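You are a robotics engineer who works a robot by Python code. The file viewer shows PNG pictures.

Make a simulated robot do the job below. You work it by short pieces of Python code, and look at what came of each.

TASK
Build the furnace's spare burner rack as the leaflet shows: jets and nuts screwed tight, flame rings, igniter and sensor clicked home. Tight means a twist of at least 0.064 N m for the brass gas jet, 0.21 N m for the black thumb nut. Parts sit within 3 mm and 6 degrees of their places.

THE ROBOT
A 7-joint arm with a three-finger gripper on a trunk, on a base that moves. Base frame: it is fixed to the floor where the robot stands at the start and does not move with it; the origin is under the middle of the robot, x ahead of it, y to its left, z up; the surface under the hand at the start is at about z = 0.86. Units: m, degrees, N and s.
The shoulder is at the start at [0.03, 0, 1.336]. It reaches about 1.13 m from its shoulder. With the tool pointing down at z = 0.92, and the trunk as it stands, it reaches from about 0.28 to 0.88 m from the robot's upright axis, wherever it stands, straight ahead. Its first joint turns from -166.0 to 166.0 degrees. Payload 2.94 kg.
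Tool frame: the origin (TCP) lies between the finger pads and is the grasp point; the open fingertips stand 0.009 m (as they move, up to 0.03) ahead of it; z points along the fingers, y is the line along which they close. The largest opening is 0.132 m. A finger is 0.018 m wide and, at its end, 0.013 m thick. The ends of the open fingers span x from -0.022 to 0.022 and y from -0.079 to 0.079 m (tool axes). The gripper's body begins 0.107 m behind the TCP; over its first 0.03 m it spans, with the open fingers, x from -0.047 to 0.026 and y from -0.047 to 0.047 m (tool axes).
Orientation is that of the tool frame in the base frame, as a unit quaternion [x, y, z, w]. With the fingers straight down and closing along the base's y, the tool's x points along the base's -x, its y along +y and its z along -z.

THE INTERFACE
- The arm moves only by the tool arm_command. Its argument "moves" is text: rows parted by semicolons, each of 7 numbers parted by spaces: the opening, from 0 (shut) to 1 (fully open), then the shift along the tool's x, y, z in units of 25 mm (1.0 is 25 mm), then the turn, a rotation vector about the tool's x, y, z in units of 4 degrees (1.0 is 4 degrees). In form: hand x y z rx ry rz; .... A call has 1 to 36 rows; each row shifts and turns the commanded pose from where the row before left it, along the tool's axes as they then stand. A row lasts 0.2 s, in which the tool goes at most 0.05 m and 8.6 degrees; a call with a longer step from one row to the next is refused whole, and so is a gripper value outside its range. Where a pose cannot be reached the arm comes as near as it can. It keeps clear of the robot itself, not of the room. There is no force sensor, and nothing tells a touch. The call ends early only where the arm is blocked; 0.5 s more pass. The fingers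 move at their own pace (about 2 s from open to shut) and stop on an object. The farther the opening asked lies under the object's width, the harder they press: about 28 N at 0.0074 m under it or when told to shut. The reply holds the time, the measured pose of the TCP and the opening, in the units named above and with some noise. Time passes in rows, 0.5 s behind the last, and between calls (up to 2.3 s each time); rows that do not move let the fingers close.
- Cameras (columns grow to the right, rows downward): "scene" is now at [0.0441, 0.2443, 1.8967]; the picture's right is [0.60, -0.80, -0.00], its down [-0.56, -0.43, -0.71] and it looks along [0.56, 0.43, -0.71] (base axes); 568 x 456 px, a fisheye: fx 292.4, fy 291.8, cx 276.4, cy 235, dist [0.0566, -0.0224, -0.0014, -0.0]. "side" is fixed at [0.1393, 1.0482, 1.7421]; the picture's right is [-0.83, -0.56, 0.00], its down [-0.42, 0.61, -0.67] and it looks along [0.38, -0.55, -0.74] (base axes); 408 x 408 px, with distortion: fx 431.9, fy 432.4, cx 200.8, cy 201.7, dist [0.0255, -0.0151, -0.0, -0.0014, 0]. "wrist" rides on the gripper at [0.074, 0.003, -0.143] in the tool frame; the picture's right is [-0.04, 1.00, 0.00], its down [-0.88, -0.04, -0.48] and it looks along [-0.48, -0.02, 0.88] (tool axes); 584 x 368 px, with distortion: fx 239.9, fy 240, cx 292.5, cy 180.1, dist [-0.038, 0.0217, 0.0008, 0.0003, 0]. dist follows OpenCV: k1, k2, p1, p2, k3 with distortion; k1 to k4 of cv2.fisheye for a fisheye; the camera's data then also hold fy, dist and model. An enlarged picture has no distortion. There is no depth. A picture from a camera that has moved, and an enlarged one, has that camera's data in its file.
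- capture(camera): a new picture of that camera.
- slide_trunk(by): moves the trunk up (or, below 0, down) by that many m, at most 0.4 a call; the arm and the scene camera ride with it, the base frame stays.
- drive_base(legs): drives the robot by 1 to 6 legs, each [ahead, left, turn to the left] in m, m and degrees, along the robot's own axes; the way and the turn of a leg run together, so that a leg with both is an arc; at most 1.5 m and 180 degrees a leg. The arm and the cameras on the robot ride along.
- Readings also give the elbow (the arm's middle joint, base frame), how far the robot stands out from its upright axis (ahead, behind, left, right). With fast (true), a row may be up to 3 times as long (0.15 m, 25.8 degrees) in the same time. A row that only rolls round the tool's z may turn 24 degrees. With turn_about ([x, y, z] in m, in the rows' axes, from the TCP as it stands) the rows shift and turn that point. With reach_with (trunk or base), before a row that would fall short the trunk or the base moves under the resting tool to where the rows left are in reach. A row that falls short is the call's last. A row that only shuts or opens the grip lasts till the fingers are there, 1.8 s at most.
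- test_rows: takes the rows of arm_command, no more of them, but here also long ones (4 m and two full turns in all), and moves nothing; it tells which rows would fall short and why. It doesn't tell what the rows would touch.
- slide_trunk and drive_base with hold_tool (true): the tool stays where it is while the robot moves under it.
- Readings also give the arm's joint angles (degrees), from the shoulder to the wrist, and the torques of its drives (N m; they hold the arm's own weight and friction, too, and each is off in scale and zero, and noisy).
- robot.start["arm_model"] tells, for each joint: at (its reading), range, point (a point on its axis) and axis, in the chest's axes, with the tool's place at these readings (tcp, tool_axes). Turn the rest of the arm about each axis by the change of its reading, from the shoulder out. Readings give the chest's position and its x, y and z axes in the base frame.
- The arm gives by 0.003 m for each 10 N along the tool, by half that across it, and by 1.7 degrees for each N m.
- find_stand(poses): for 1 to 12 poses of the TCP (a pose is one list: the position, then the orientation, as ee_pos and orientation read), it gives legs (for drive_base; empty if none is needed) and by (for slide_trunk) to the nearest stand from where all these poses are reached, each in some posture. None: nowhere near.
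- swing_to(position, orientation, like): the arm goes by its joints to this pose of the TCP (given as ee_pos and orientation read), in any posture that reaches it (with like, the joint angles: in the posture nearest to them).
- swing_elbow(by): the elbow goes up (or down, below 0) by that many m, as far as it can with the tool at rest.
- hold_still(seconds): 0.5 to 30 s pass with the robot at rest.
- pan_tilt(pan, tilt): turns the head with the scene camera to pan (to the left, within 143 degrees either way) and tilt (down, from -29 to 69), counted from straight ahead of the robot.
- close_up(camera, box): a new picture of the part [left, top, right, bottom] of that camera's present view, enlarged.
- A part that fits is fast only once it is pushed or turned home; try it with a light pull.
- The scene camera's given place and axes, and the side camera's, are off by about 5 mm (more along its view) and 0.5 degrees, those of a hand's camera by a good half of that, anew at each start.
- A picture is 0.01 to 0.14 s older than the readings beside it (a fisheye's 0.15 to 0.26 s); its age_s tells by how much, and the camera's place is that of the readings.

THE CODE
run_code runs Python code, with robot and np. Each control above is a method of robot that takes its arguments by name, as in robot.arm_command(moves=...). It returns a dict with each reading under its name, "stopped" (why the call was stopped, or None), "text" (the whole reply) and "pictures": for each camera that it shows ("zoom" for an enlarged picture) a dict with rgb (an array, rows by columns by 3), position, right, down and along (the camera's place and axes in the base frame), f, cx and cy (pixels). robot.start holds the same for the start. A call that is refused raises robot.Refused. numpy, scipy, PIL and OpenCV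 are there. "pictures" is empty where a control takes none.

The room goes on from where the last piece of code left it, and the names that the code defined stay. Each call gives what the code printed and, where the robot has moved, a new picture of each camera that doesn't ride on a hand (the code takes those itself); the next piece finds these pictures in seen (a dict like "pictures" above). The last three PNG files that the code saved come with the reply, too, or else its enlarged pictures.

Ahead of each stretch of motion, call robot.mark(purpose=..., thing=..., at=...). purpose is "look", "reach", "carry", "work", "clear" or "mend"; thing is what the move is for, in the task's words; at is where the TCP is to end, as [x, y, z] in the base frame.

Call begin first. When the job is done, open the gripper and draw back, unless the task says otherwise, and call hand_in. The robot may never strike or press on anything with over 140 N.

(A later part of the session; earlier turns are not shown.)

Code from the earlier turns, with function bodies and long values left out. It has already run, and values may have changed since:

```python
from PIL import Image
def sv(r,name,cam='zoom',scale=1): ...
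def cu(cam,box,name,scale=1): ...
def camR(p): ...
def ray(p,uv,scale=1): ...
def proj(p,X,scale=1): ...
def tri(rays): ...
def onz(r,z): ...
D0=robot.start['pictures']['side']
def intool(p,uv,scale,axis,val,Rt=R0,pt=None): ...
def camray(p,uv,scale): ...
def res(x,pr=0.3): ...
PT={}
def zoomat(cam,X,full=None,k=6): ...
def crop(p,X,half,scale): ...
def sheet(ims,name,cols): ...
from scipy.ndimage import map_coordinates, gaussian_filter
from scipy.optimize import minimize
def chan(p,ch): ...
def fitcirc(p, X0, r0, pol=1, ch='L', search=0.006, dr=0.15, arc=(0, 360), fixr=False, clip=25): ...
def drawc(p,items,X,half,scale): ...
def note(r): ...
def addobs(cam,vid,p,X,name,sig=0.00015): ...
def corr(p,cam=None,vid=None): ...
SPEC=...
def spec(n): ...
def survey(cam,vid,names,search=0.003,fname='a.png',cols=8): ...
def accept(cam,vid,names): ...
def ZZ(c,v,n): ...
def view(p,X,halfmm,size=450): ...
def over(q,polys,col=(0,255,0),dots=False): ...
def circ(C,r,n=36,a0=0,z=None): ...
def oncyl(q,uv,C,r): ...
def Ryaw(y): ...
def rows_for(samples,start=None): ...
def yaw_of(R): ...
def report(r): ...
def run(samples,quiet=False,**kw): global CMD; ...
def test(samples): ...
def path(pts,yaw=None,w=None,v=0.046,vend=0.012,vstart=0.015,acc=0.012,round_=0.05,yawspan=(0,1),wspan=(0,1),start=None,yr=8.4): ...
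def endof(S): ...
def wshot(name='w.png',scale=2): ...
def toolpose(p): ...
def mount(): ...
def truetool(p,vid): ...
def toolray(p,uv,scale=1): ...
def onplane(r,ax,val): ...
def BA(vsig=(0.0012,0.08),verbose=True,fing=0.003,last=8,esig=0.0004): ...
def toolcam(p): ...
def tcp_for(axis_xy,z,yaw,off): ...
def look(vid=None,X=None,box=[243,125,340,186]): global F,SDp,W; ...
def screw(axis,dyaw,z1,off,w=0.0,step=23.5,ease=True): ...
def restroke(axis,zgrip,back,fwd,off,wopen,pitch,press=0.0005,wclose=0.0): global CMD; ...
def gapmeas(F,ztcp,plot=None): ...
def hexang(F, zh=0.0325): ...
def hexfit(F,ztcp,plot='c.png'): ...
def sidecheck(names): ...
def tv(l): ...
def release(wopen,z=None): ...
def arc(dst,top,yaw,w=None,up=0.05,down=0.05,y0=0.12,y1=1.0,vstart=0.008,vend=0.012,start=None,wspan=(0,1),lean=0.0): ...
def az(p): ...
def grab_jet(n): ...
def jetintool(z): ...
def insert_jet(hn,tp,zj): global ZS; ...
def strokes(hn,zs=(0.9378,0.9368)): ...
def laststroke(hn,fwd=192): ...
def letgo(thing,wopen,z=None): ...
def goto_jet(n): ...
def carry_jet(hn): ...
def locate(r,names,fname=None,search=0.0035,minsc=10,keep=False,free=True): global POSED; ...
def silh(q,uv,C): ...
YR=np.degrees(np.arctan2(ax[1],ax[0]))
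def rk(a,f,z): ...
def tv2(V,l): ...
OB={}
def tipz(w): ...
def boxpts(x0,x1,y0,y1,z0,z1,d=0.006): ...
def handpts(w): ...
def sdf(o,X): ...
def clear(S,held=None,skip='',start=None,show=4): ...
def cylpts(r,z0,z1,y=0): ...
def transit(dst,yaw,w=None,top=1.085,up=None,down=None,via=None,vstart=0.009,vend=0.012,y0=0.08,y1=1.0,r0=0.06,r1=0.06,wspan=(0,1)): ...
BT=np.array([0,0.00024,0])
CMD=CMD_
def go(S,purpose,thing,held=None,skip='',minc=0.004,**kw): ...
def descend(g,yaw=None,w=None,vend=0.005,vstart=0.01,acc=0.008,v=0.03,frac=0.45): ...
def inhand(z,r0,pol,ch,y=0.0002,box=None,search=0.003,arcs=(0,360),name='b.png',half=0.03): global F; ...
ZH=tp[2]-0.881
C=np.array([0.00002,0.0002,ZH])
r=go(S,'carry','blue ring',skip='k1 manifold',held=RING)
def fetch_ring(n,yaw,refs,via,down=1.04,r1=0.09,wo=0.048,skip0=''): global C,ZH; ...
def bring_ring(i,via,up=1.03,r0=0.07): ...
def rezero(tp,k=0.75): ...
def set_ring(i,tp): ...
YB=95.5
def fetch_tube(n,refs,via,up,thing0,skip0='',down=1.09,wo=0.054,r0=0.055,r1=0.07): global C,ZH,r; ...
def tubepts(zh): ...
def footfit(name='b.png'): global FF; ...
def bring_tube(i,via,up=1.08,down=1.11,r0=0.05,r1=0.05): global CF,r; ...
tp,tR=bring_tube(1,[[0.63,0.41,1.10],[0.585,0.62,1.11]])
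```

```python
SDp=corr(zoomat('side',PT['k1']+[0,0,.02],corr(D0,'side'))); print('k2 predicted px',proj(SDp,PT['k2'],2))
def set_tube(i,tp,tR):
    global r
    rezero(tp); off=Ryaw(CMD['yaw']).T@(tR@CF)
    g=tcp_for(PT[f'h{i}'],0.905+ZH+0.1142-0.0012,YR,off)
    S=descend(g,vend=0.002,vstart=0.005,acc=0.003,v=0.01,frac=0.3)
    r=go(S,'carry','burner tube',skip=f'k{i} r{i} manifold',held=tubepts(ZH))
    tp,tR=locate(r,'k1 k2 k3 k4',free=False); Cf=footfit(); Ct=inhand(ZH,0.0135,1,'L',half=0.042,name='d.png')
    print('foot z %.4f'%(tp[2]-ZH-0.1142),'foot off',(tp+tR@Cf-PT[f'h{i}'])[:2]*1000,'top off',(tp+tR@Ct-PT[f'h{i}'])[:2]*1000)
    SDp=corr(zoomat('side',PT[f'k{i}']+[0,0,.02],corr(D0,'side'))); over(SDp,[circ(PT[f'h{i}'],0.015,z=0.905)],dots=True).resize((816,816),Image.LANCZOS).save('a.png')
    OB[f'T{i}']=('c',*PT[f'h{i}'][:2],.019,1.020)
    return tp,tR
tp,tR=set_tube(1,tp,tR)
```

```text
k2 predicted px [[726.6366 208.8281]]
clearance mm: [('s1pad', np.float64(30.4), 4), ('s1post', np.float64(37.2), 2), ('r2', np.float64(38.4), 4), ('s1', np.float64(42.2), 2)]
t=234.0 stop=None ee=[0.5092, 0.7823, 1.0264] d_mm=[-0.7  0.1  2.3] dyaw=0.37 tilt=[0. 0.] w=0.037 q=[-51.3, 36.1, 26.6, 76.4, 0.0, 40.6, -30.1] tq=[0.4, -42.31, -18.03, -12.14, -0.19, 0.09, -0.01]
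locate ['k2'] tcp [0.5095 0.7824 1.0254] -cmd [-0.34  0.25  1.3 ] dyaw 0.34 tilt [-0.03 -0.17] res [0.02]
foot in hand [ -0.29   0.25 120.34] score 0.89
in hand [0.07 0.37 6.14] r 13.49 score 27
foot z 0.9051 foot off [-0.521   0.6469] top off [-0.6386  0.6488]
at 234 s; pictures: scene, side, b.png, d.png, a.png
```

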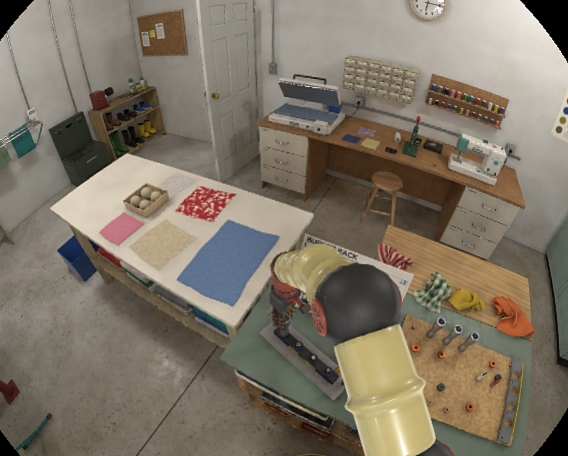

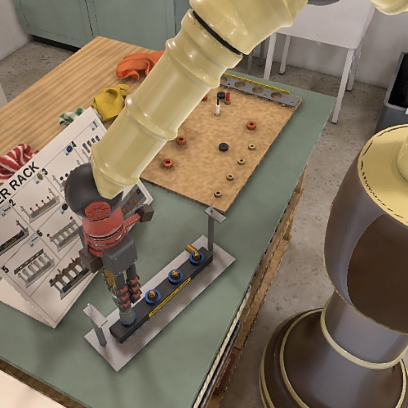

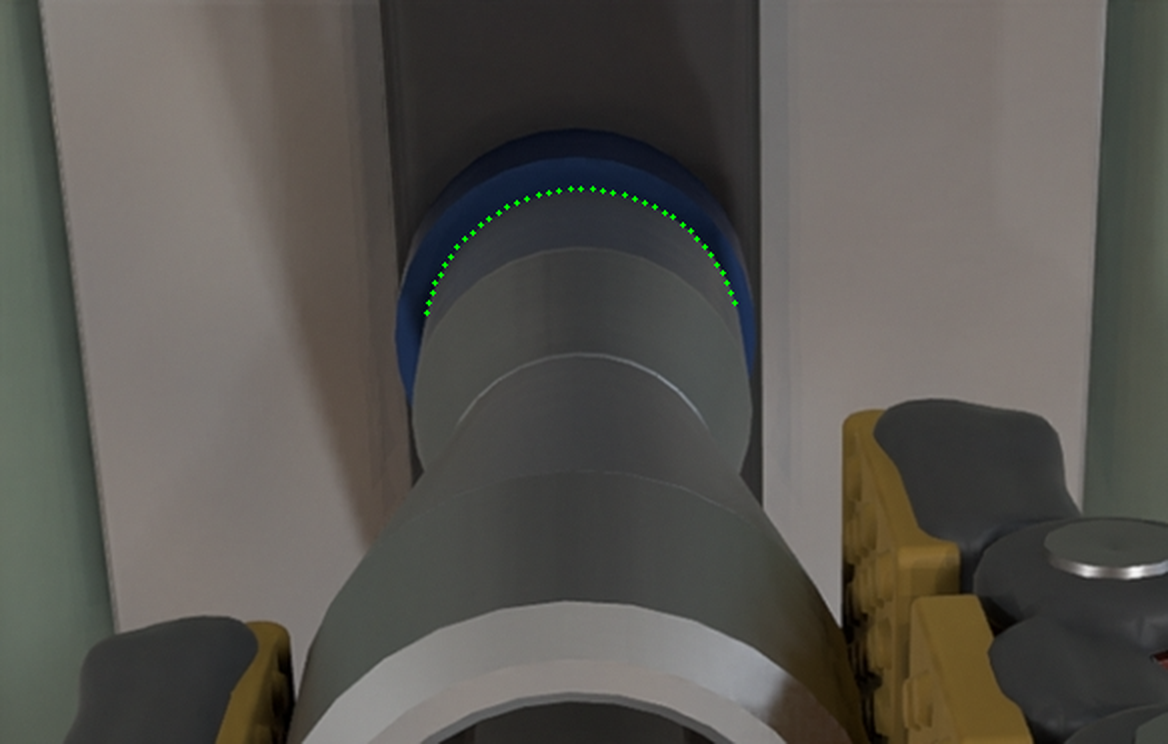

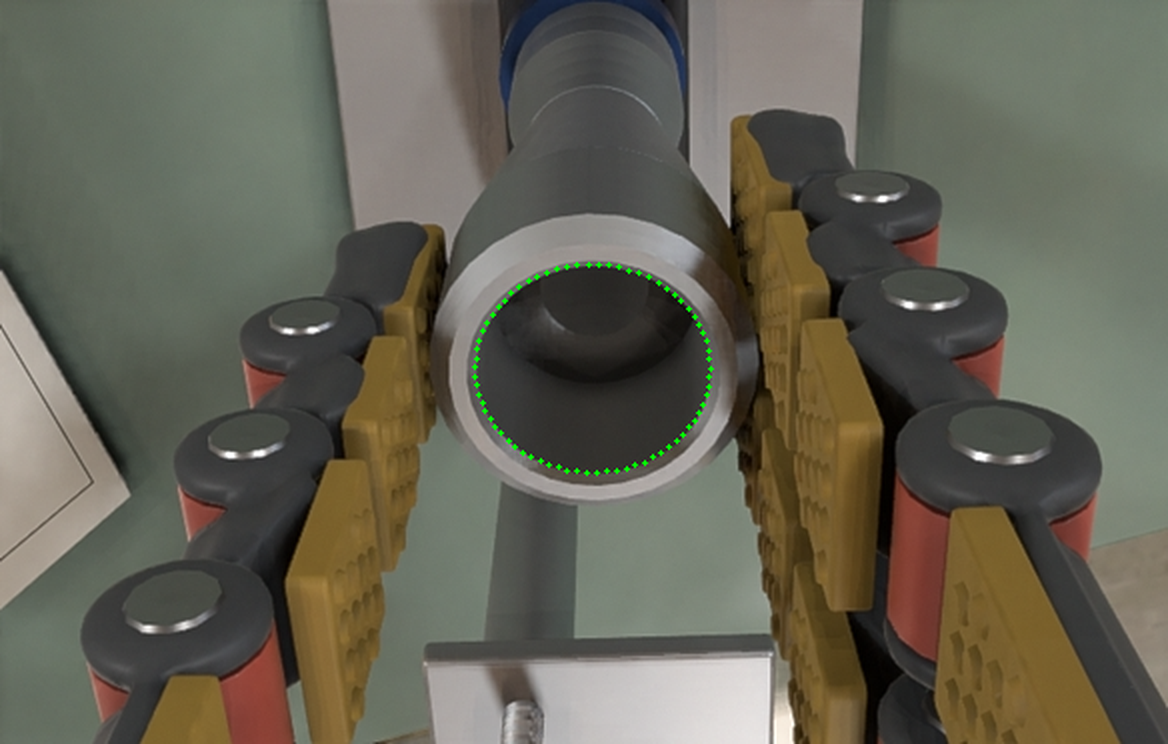

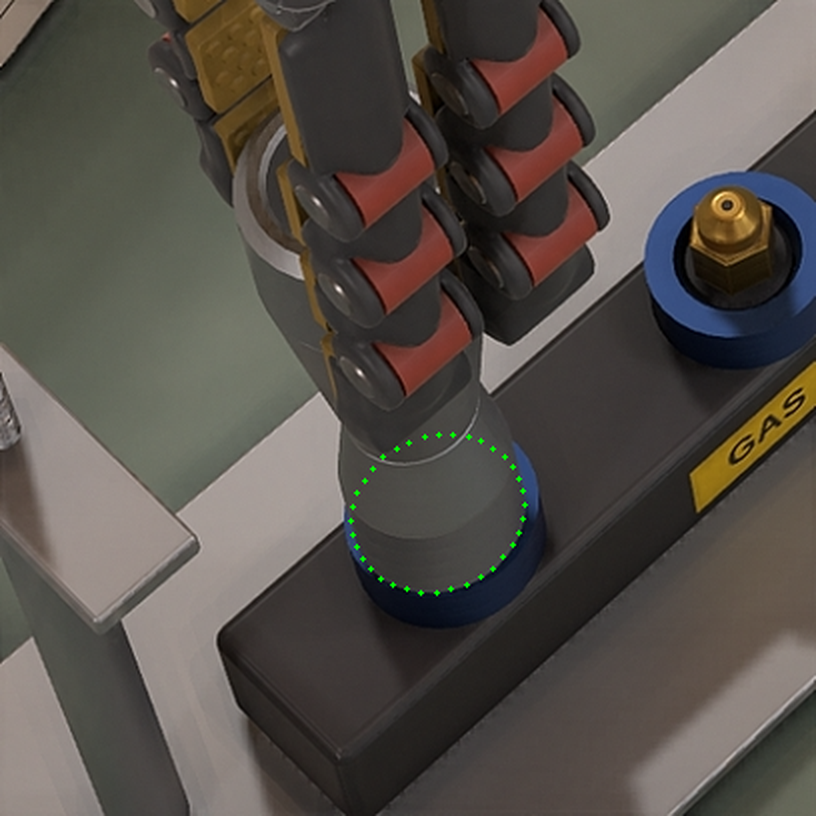

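```python
fetch_tube('t2','t3 t4 o1 o2 n1 o3',[[0.62,0.46,1.10]],1.11,'burner tube','',r0=0.045)
def sidetube(i,z=1.0192):
    p=corr(zoomat('side',np.r_[PT[f'h{i}'][:2],z-0.03],corr(D0,'side'))); Cc,rr,sc=fitcirc(p,np.r_[PT[f'h{i}'][:2],z],0.0135,1,'L',search=0.004,dr=0.03); print('tube',i,'top off (side cam)',(Cc-PT[f'h{i}'])[:2]*1000,round(rr*1e3,2),round(sc))
    return over(p,[circ(Cc,rr)],dots=True)
sidetube(1).resize((816,816),Image.LANCZOS).save('a.png')
```

```text
clearance mm: [('T1', np.float64(8.0), 0), ('t2', np.float64(16.1), 17), ('s1pad', np.float64(31.2), 0), ('t3', np.float64(42.7), 17)]
t=239.0 stop=None ee=[0.8373, 0.3008, 1.0289] d_mm=[ 0.  -0.1  0.9] dyaw=0.18 tilt=[-0.15 -0.33] w=0.054 q=[-2.5, 47.1, 20.8, 61.7, -0.4, 50.2, -92.8] tq=[-0.61, -49.73, -19.81, -13.99, -0.17, -0.06, 0.05]
locate ['t3', 'o1', 'o2', 'n1'] tcp [0.837  0.2997 1.0284] -cmd [-0.28 -1.22  0.41] dyaw 0.03 tilt [-0.13 -0.39] res [0.08 0.14 0.09 0.03]
tube seen [0.3292 0.1262 0.    ] 0.013452274877083396 24.744725020839976
clearance mm: [('t3', np.float64(34.4), 3), ('o1', np.float64(82.8), 2), ('o2', np.float64(83.2), 2), ('t4', np.float64(107.3), 3)]
t=241.0 stop=None ee=[0.8377, 0.3022, 0.9893] d_mm=[ 0.4  1.3 -0.2] dyaw=0.18 tilt=[-0.23 -0.25] w=0.0368 q=[-2.6, 50.6, 21.4, 59.9, -0.4, 48.0, -92.6] tq=[-0.72, -52.11, -20.84, -13.47, -0.13, -0.2, 0.08]
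locate ['t3', 'o1', 'o2', 'n1'] tcp [0.8382 0.3014 0.9885] -cmd [ 0.98  0.42 -1.05] dyaw 0.18 tilt [-0.22 -0.38] res [0.11 0.12 0.03 0.11]
in hand [0.17 0.09 5.25] r 13.51 score 19
tube 1 top off (side cam) [-0.2866  0.0327] 13.58 38
at 241 s; pictures: scene, side, c.png, b.png, a.png
```

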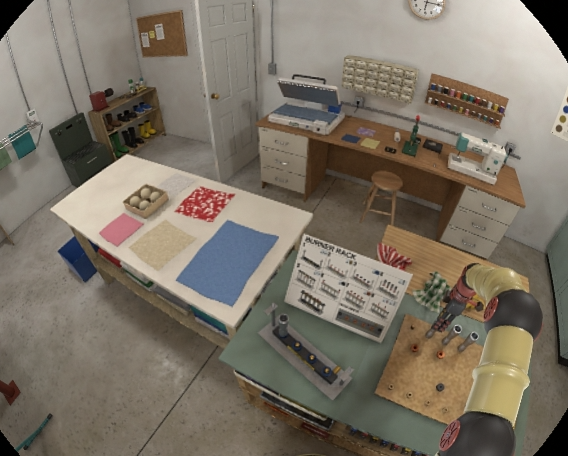

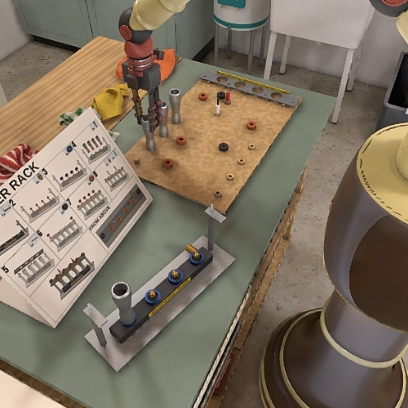

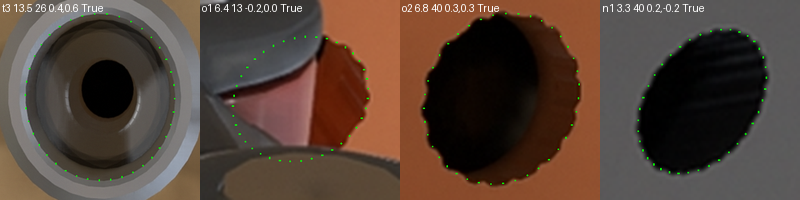

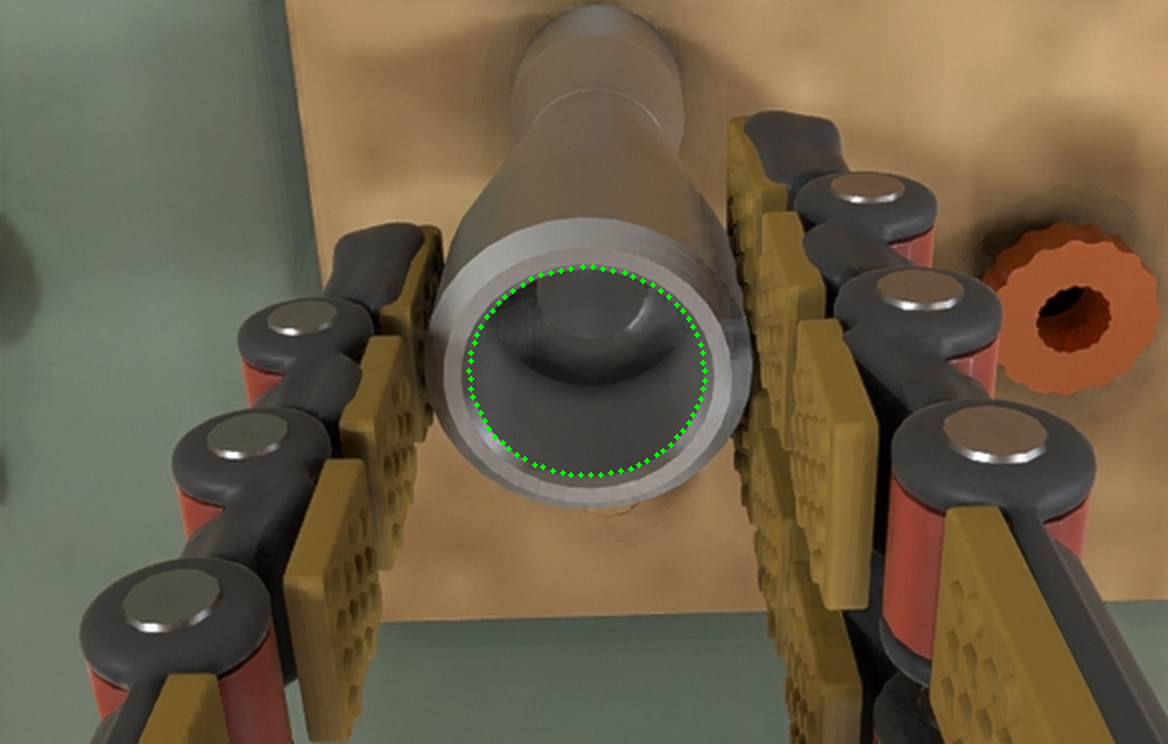

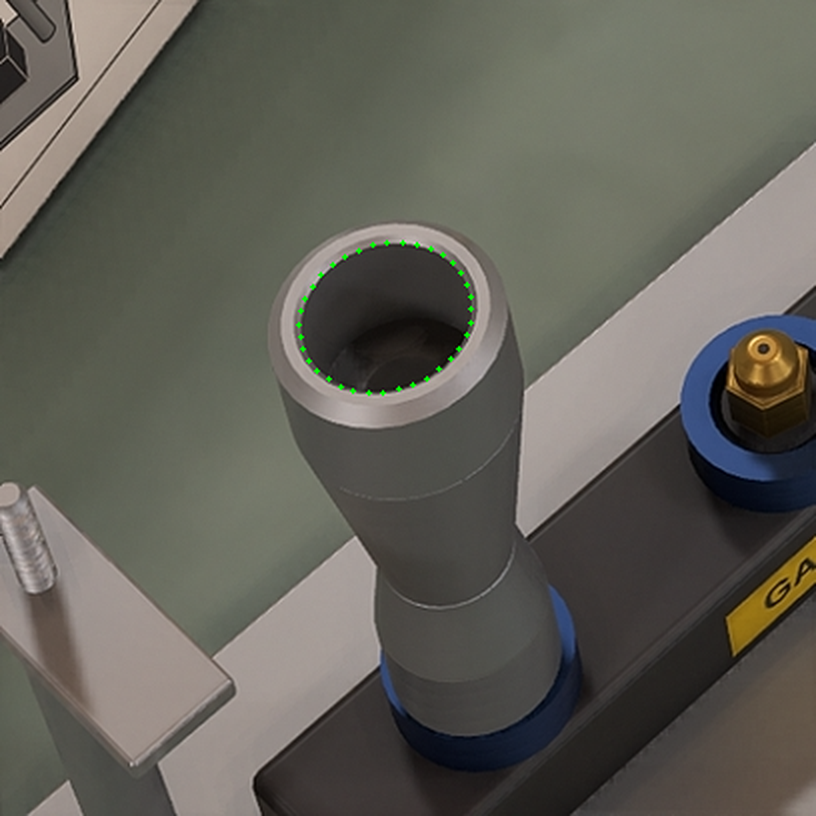

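```python
tp,tR=bring_tube(2,[[0.635,0.40,1.10],[0.59,0.62,1.11]],up=1.09)
```

```text
clearance mm: [('k2', np.float64(17.3), 17), ('r2', np.float64(31.0), 17), ('T1', np.float64(32.3), 17), ('t3', np.float64(34.3), 0)]
t=245.1 stop=None ee=[0.5001, 0.7138, 1.055] d_mm=[ 1.   1.1 -1.5] dyaw=0.21 tilt=[-0.1  -0.24] w=0.0368 q=[-48.0, 25.4, 31.0, 85.3, -0.1, 38.1, -33.2] tq=[-1.12, -40.99, -18.31, -11.66, -0.1, -0.35, 0.01]
locate ['k3'] tcp [0.4991 0.7141 1.0554] -cmd [-0.05  1.41 -1.04] dyaw 0.28 tilt [-0.08 -0.33] res [0.02]
foot in hand [ -0.35   1.13 119.45] score 0.97
foot - jet [-1.1717  1.3817 14.9209]
at 245 s; pictures: scene, side, c.png, b.png, a.png
```

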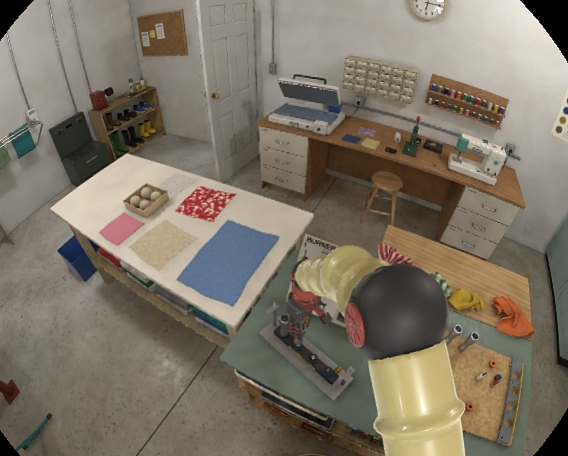

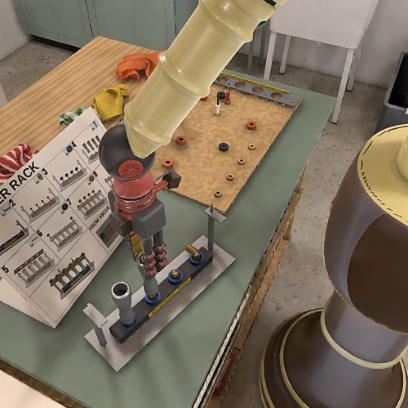

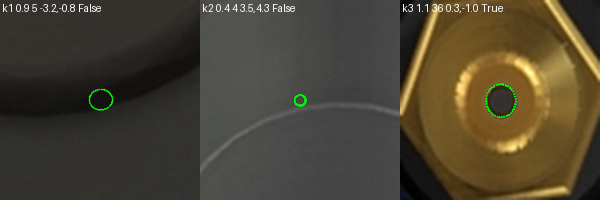

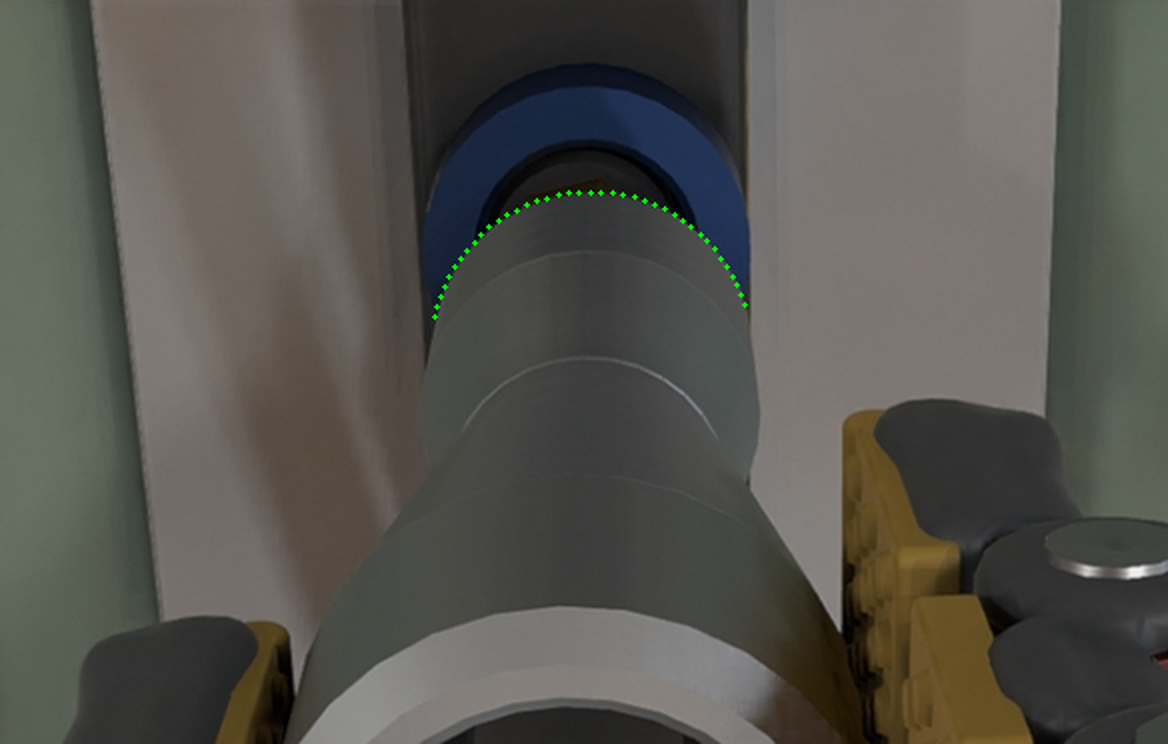

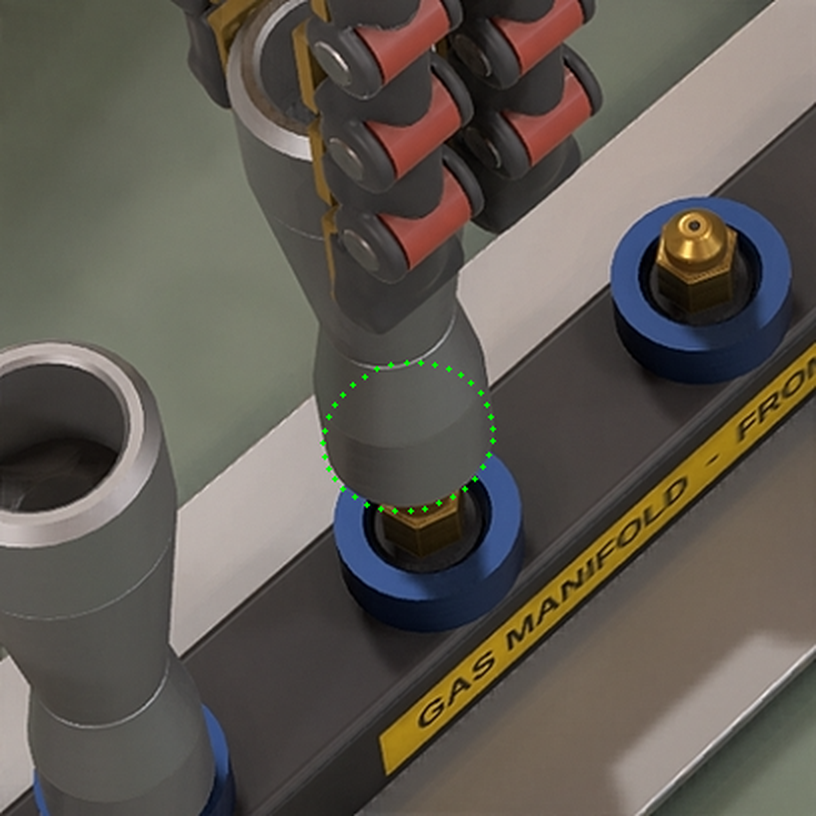

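```python
PT['T1']=np.r_[PT['h1'][:2]+[-0.0004,0.0004],1.0192]; SPEC['T']=(0.0135,1,'L')
tp,tR=set_tube(2,tp,tR)
```

```text
clearance mm: [('T1', np.float64(28.9), 3), ('r1', np.float64(37.7), 4), ('r3', np.float64(38.4), 4), ('k1', np.float64(46.4), 1)]
t=246.3 stop=None ee=[0.5002, 0.7126, 1.0249] d_mm=[-0.  -0.1  1.6] dyaw=0.21 tilt=[-0.1  -0.24] w=0.0368 q=[-47.9, 28.0, 32.2, 84.3, -0.2, 35.5, -33.3] tq=[-0.51, -39.72, -18.38, -11.74, -0.1, -0.07, -0.07]
locate ['k3'] tcp [0.5002 0.7126 1.0246] -cmd [-0.07 -0.13  1.3 ] dyaw 0.26 tilt [-0.06 -0.32] res [0.02]
foot in hand [ -0.29   1.06 119.45] score 0.90
in hand [0.09 0.07 5.25] r 13.49 score 27
foot z 0.9051 foot off [ 0.0489 -0.1737] top off [ 1.0818 -0.0621]
at 246 s; pictures: scene, side, b.png, d.png, a.png
```

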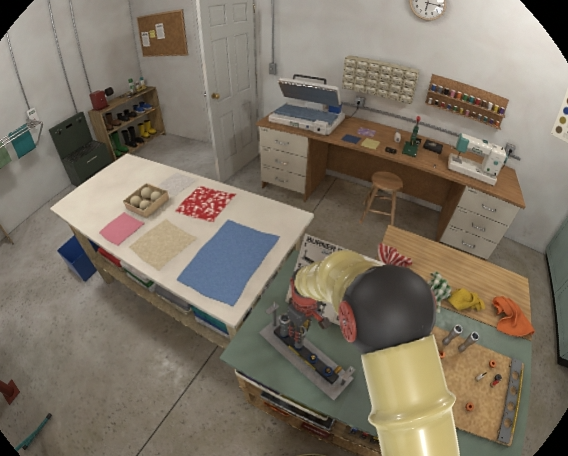

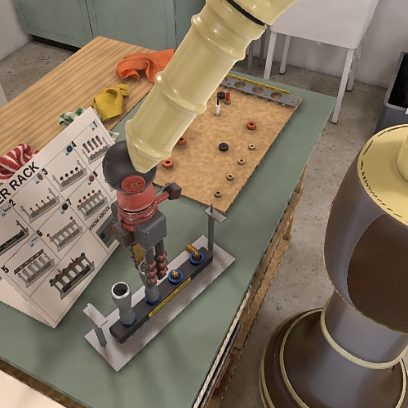

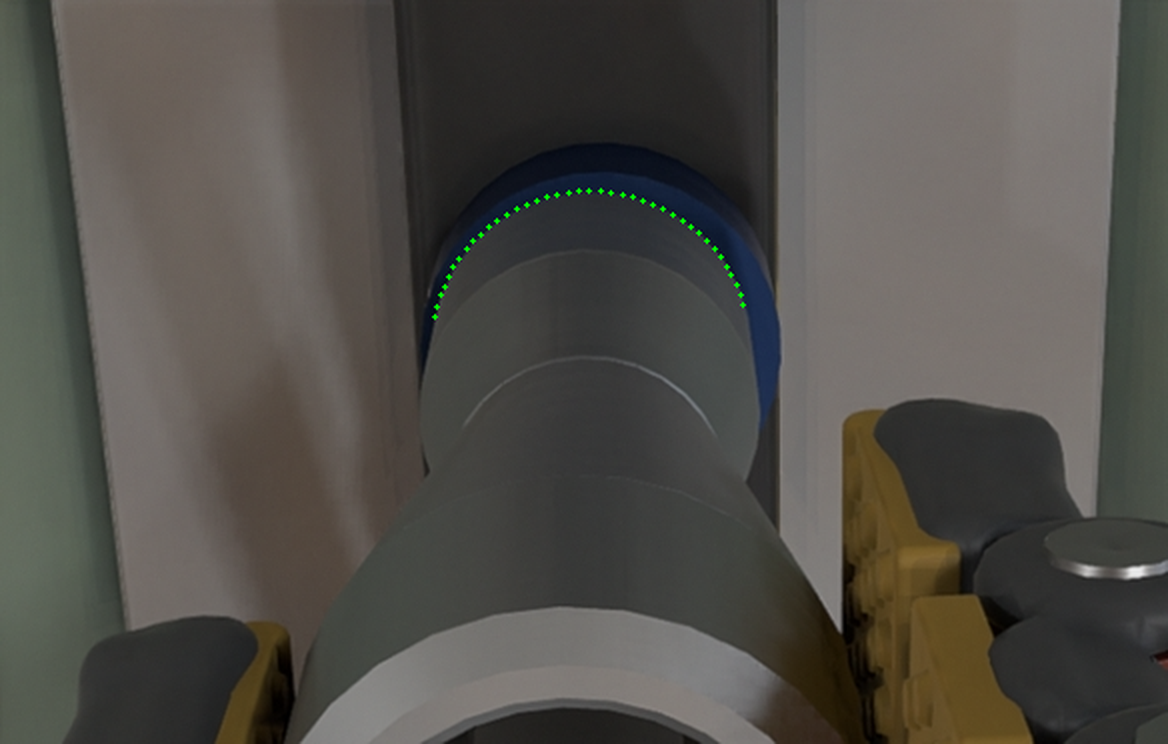

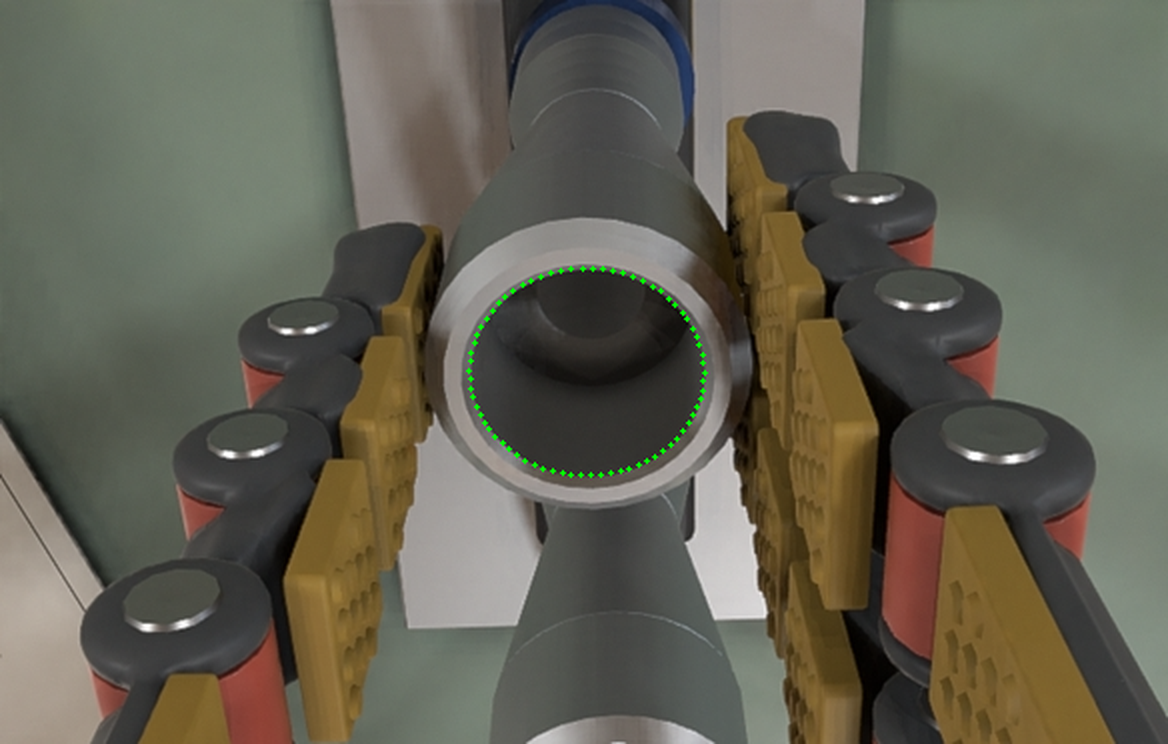

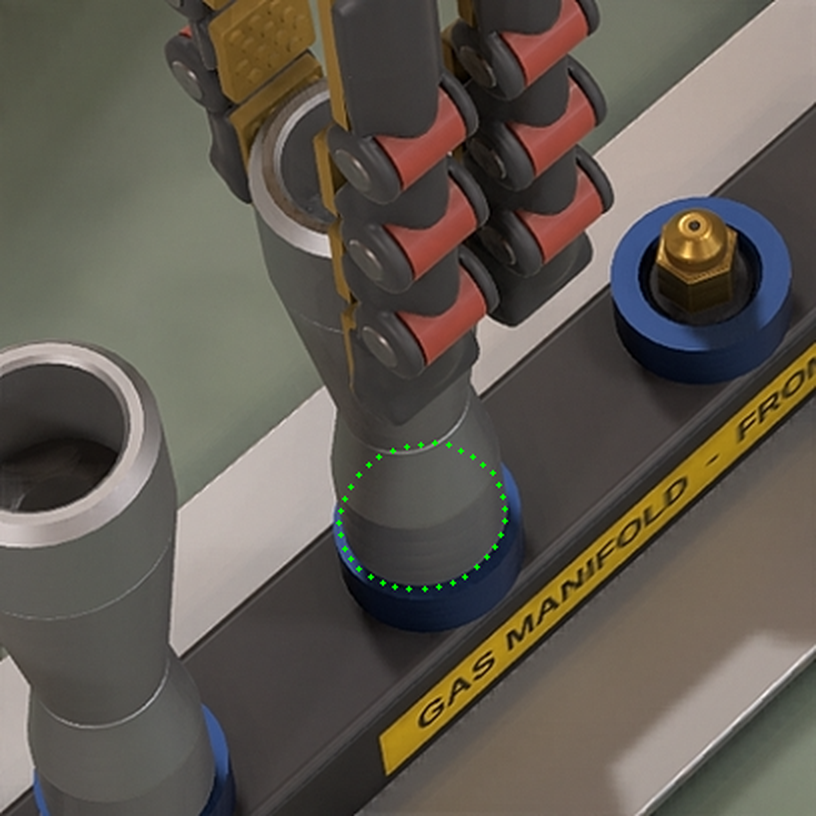

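```python
fetch_tube('t3','t4 o1 o2 n1 o3 o4',[[0.62,0.45,1.10]],1.11,'burner tube','',r0=0.045)
sidetube(2)
tp,tR=bring_tube(3,[[0.64,0.38,1.10],[0.60,0.60,1.11]],up=1.09)
```

```text
clearance mm: [('T2', np.float64(6.8), 0), ('t3', np.float64(16.1), 17), ('T1', np.float64(32.6), 0), ('t4', np.float64(42.7), 17)]
t=251.9 stop=None ee=[0.8452, 0.2266, 1.0296] d_mm=[0.6 0.2 1.6] dyaw=-0.07 tilt=[-0.08 -0.08] w=0.054 q=[3.3, 48.8, 19.4, 60.3, 0.0, 51.1, -98.5] tq=[-1.6, -51.84, -20.19, -14.12, -0.26, -0.26, 0.02]
locate ['t4', 'o2', 'n1'] tcp [0.8458 0.2254 1.0285] -cmd [ 1.27 -0.96  0.46] dyaw -0.09 tilt [-0.07 -0.17] res [0.07 0.09 0.07]
tube seen [-0.0777 -0.0582  0.    ] 0.013475509185215943 20.535394704856742
clearance mm: [('t4', np.float64(34.4), 3), ('o2', np.float64(75.7), 2), ('o1', np.float64(117.5), 2), ('leaflet', np.float64(204.5), 2)]
t=254.0 stop=None ee=[0.8442, 0.2283, 0.9905] d_mm=[-0.4  1.9  1. ] dyaw=-0.07 tilt=[-0.15 -0.17] w=0.037 q=[3.1, 51.8, 20.2, 59.2, -0.2, 48.6, -98.2] tq=[-1.3, -49.35, -20.13, -12.76, -0.05, -0.03, 0.14]
locate ['t4', 'o2', 'n1'] tcp [0.8444 0.2272 0.9896] -cmd [-0.18  0.85  0.09] dyaw -0.10 tilt [-0.07 -0.39] res [0.09 0.1  0.09]
in hand [-0.31  0.39  6.39] r 13.49 score 18
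tube 2 top off (side cam) [ 0.2518 -0.4855] 13.57 38
clearance mm: [('k3', np.float64(17.2), 17), ('r3', np.float64(31.0), 17), ('T2', np.float64(32.7), 17), ('t4', np.float64(34.2), 0)]
t=258.1 stop=None ee=[0.4883, 0.6425, 1.0584] d_mm=[-0.3 -0.5  0.8] dyaw=0.21 tilt=[0. 0.] w=0.037 q=[-44.0, 18.6, 33.7, 94.3, -0.2, 33.3, -37.0] tq=[0.11, -36.61, -17.18, -10.66, -0.03, -0.16, -0.09]
locate ['k4'] tcp [0.4878 0.6448 1.058 ] -cmd [-0.78  1.77  0.41] dyaw 0.22 tilt [-0.01 -0.29] res [0.03]
foot in hand [ -0.19  -0.12 120.59] score 0.97
foot - jet [-0.3244  0.9538 16.3735]
at 258 s; pictures: scene, side, c.png, b.png, a.png
```

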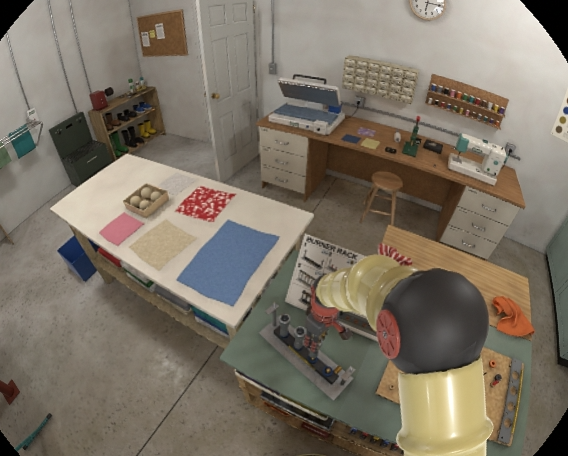

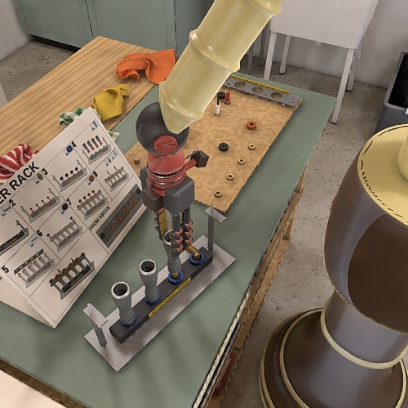

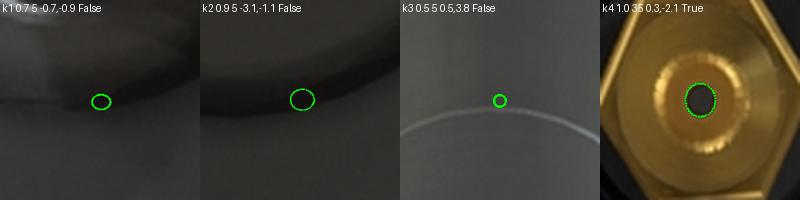

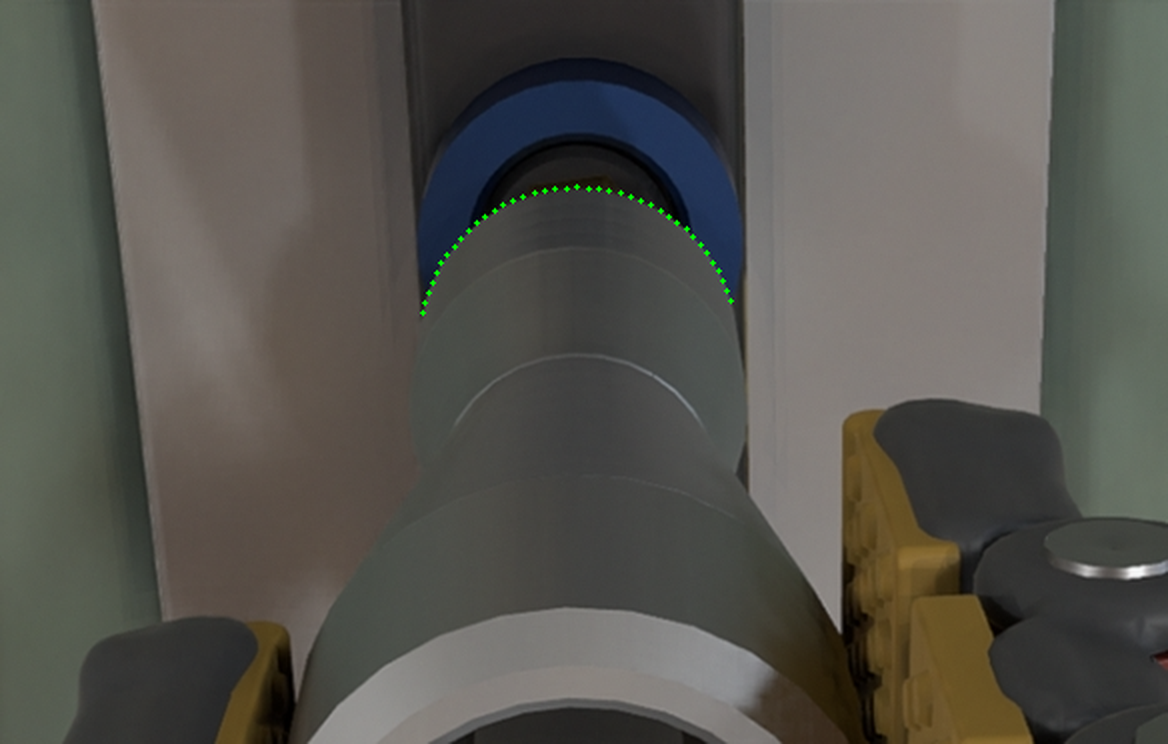

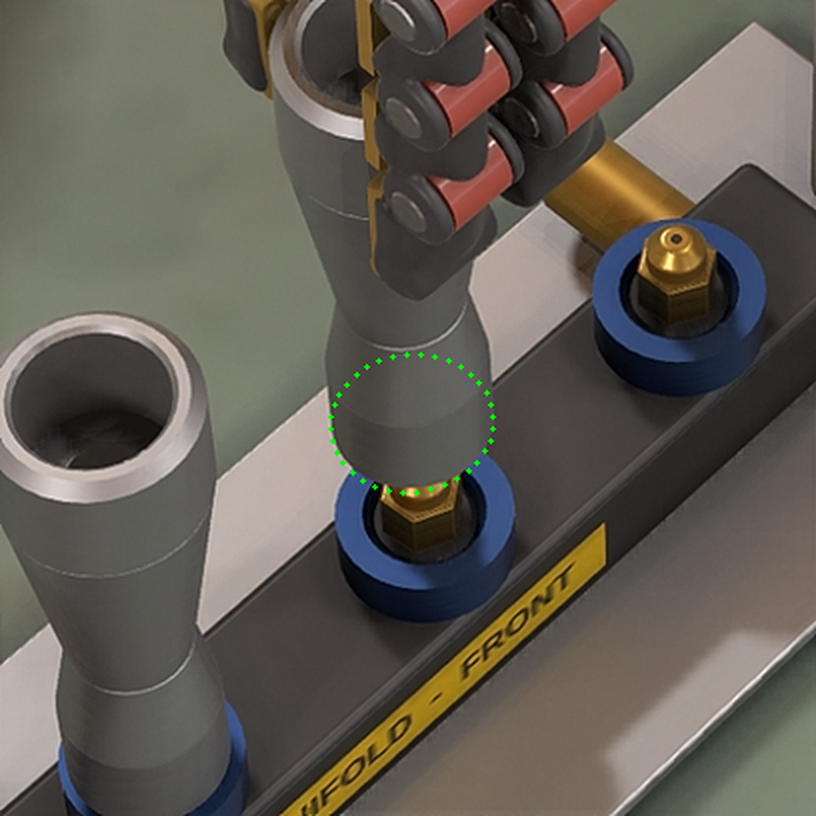

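```python
tp,tR=set_tube(3,tp,tR)
fq=POSED(wshot('w.png'))
p=POSED(zoomat('wrist',np.r_[PT['h4'][:2],0.905],fq,k=5)); Cc,rr,sc=fitcirc(p,np.r_[PT['h4'][:2],0.905],0.017,-1,'B',search=0.002,dr=0.03); print('ring4',(Cc-PT['h4'])*1000,rr,sc); PT['R4']=Cc; SPEC['R']=(0.017,-1,'B')
```

```text
clearance mm: [('T2', np.float64(29.3), 3), ('r2', np.float64(37.6), 4), ('r4', np.float64(38.4), 4), ('k2', np.float64(46.5), 1)]
t=259.2 stop=None ee=[0.4873, 0.6462, 1.0257] d_mm=[-0.9  2.4  1.3] dyaw=0.21 tilt=[-0.17 -0.15] w=0.037 q=[-44.0, 21.6, 35.0, 92.9, -0.2, 30.4, -37.1] tq=[0.3, -33.97, -15.93, -10.27, -0.02, -0.47, 0.15]
locate ['k4'] tcp [0.4881 0.6447 1.0252] -cmd [-0.03  0.87  0.82] dyaw 0.17 tilt [-0.12 -0.4 ] res [0.01]
foot in hand [ -0.23  -0.17 120.59] score 0.86
in hand [-0.33  0.35  6.39] r 13.47 score 26
foot z 0.9046 foot off [-0.212   0.6685] top off [-0.4622  1.6583]
ring4 [-0.6258  0.1332  2.9552] 0.01696586092006037 22.327411037491974
at 259 s; pictures: scene, side, d.png, a.png, w.png
```

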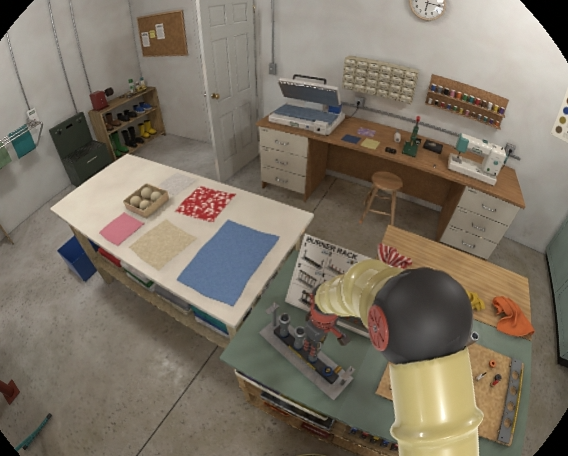

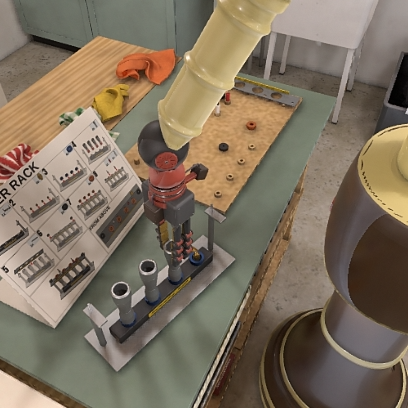

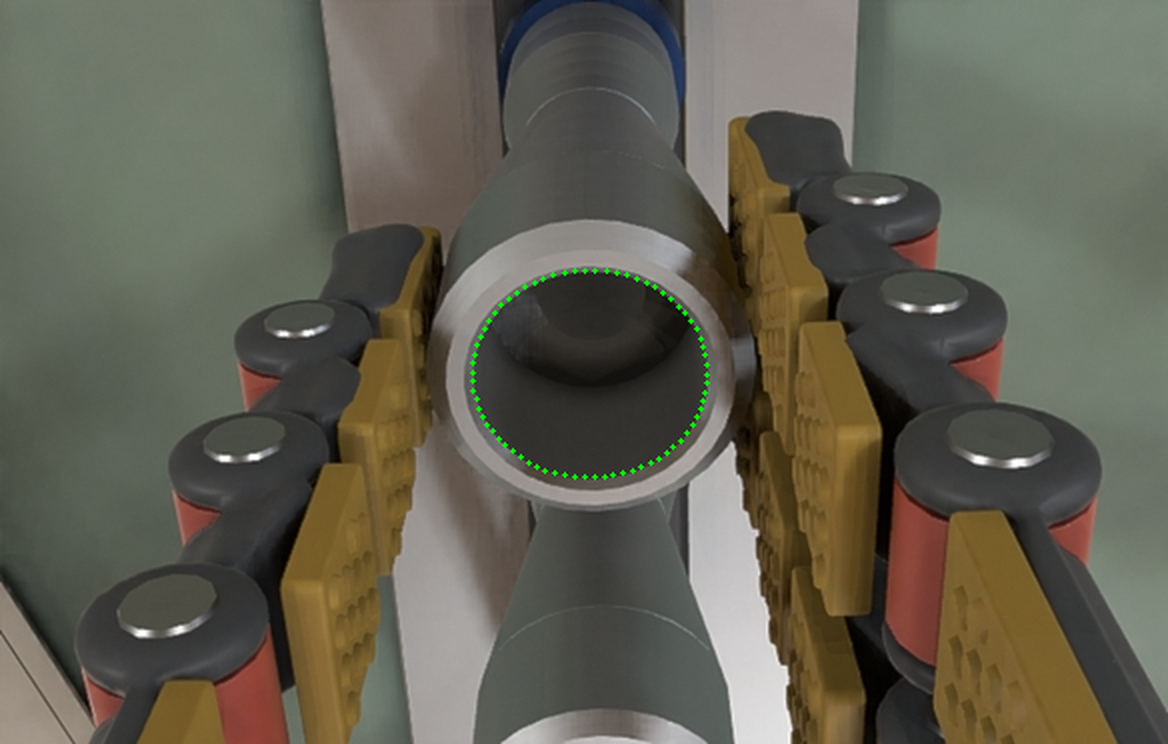

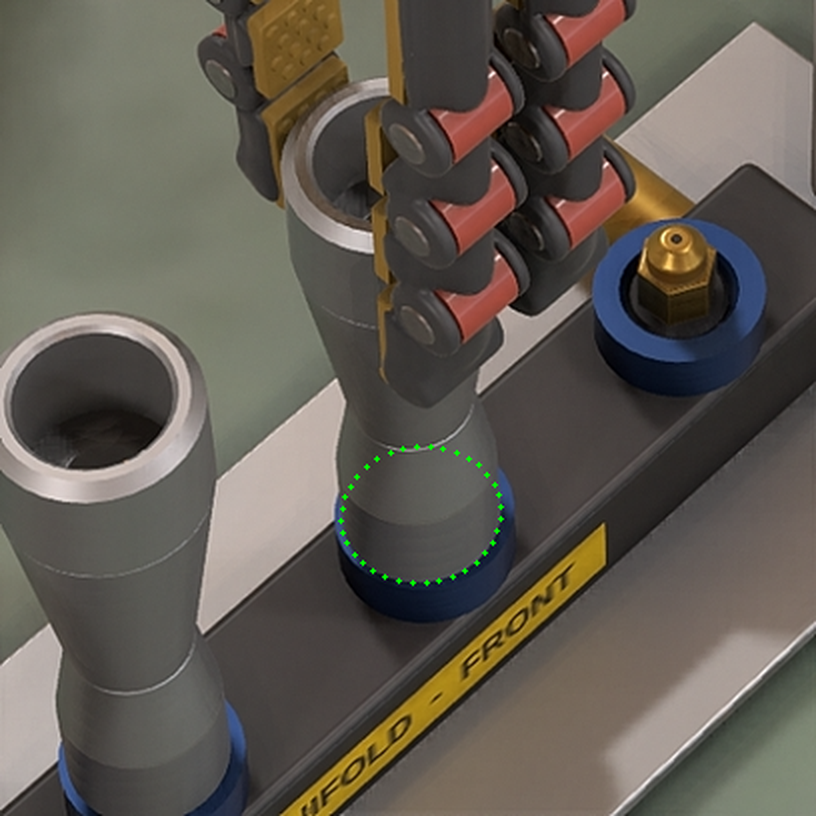

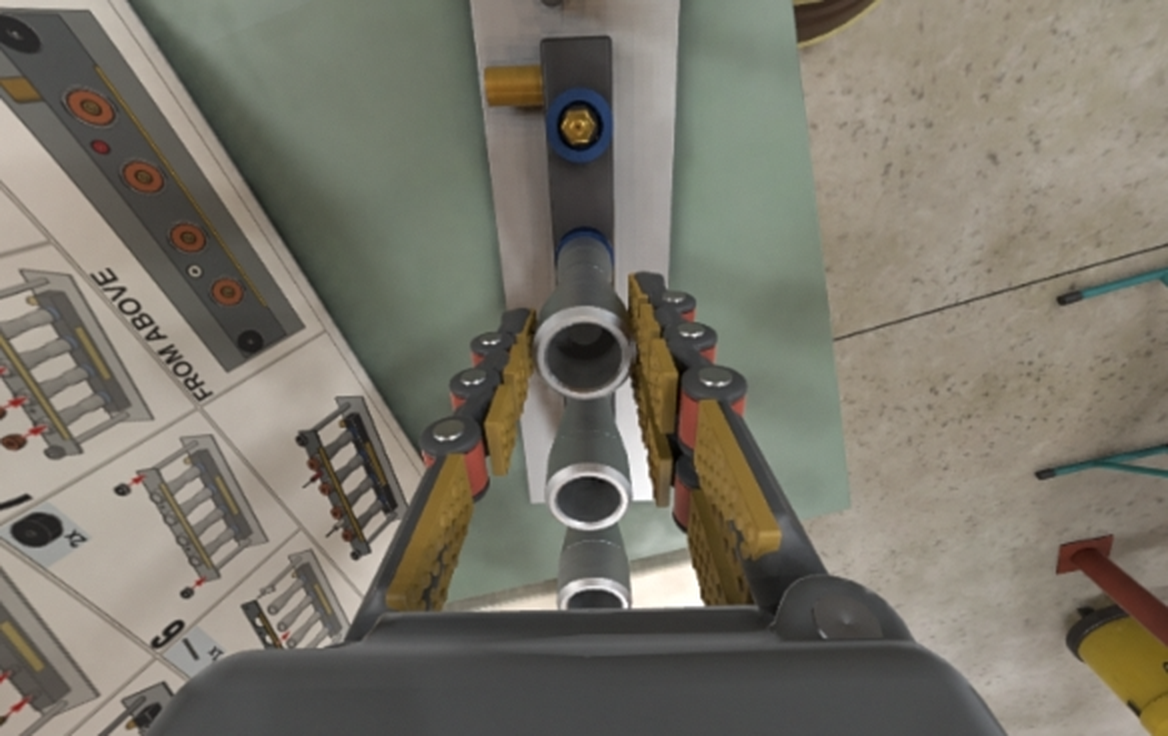

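```python
p=robot.close_up(camera='wrist',box=[0,0,160,190])['pictures']['zoom']; Image.fromarray(p['rgb']).rotate(180).resize((1168,744),Image.LANCZOS).save('a.png')
p=robot.close_up(camera='wrist',box=[135,190,215,290])['pictures']['zoom']; Image.fromarray(p['rgb']).rotate(180).resize((1168,744),Image.LANCZOS).save('b.png')
p=robot.close_up(camera='side',box=[70,130,138,198])['pictures']['zoom']; Image.fromarray(p['rgb']).resize((900,900),Image.LANCZOS).save('c.png')
```

```text
at 259 s; pictures: a.png, b.png, c.png
```

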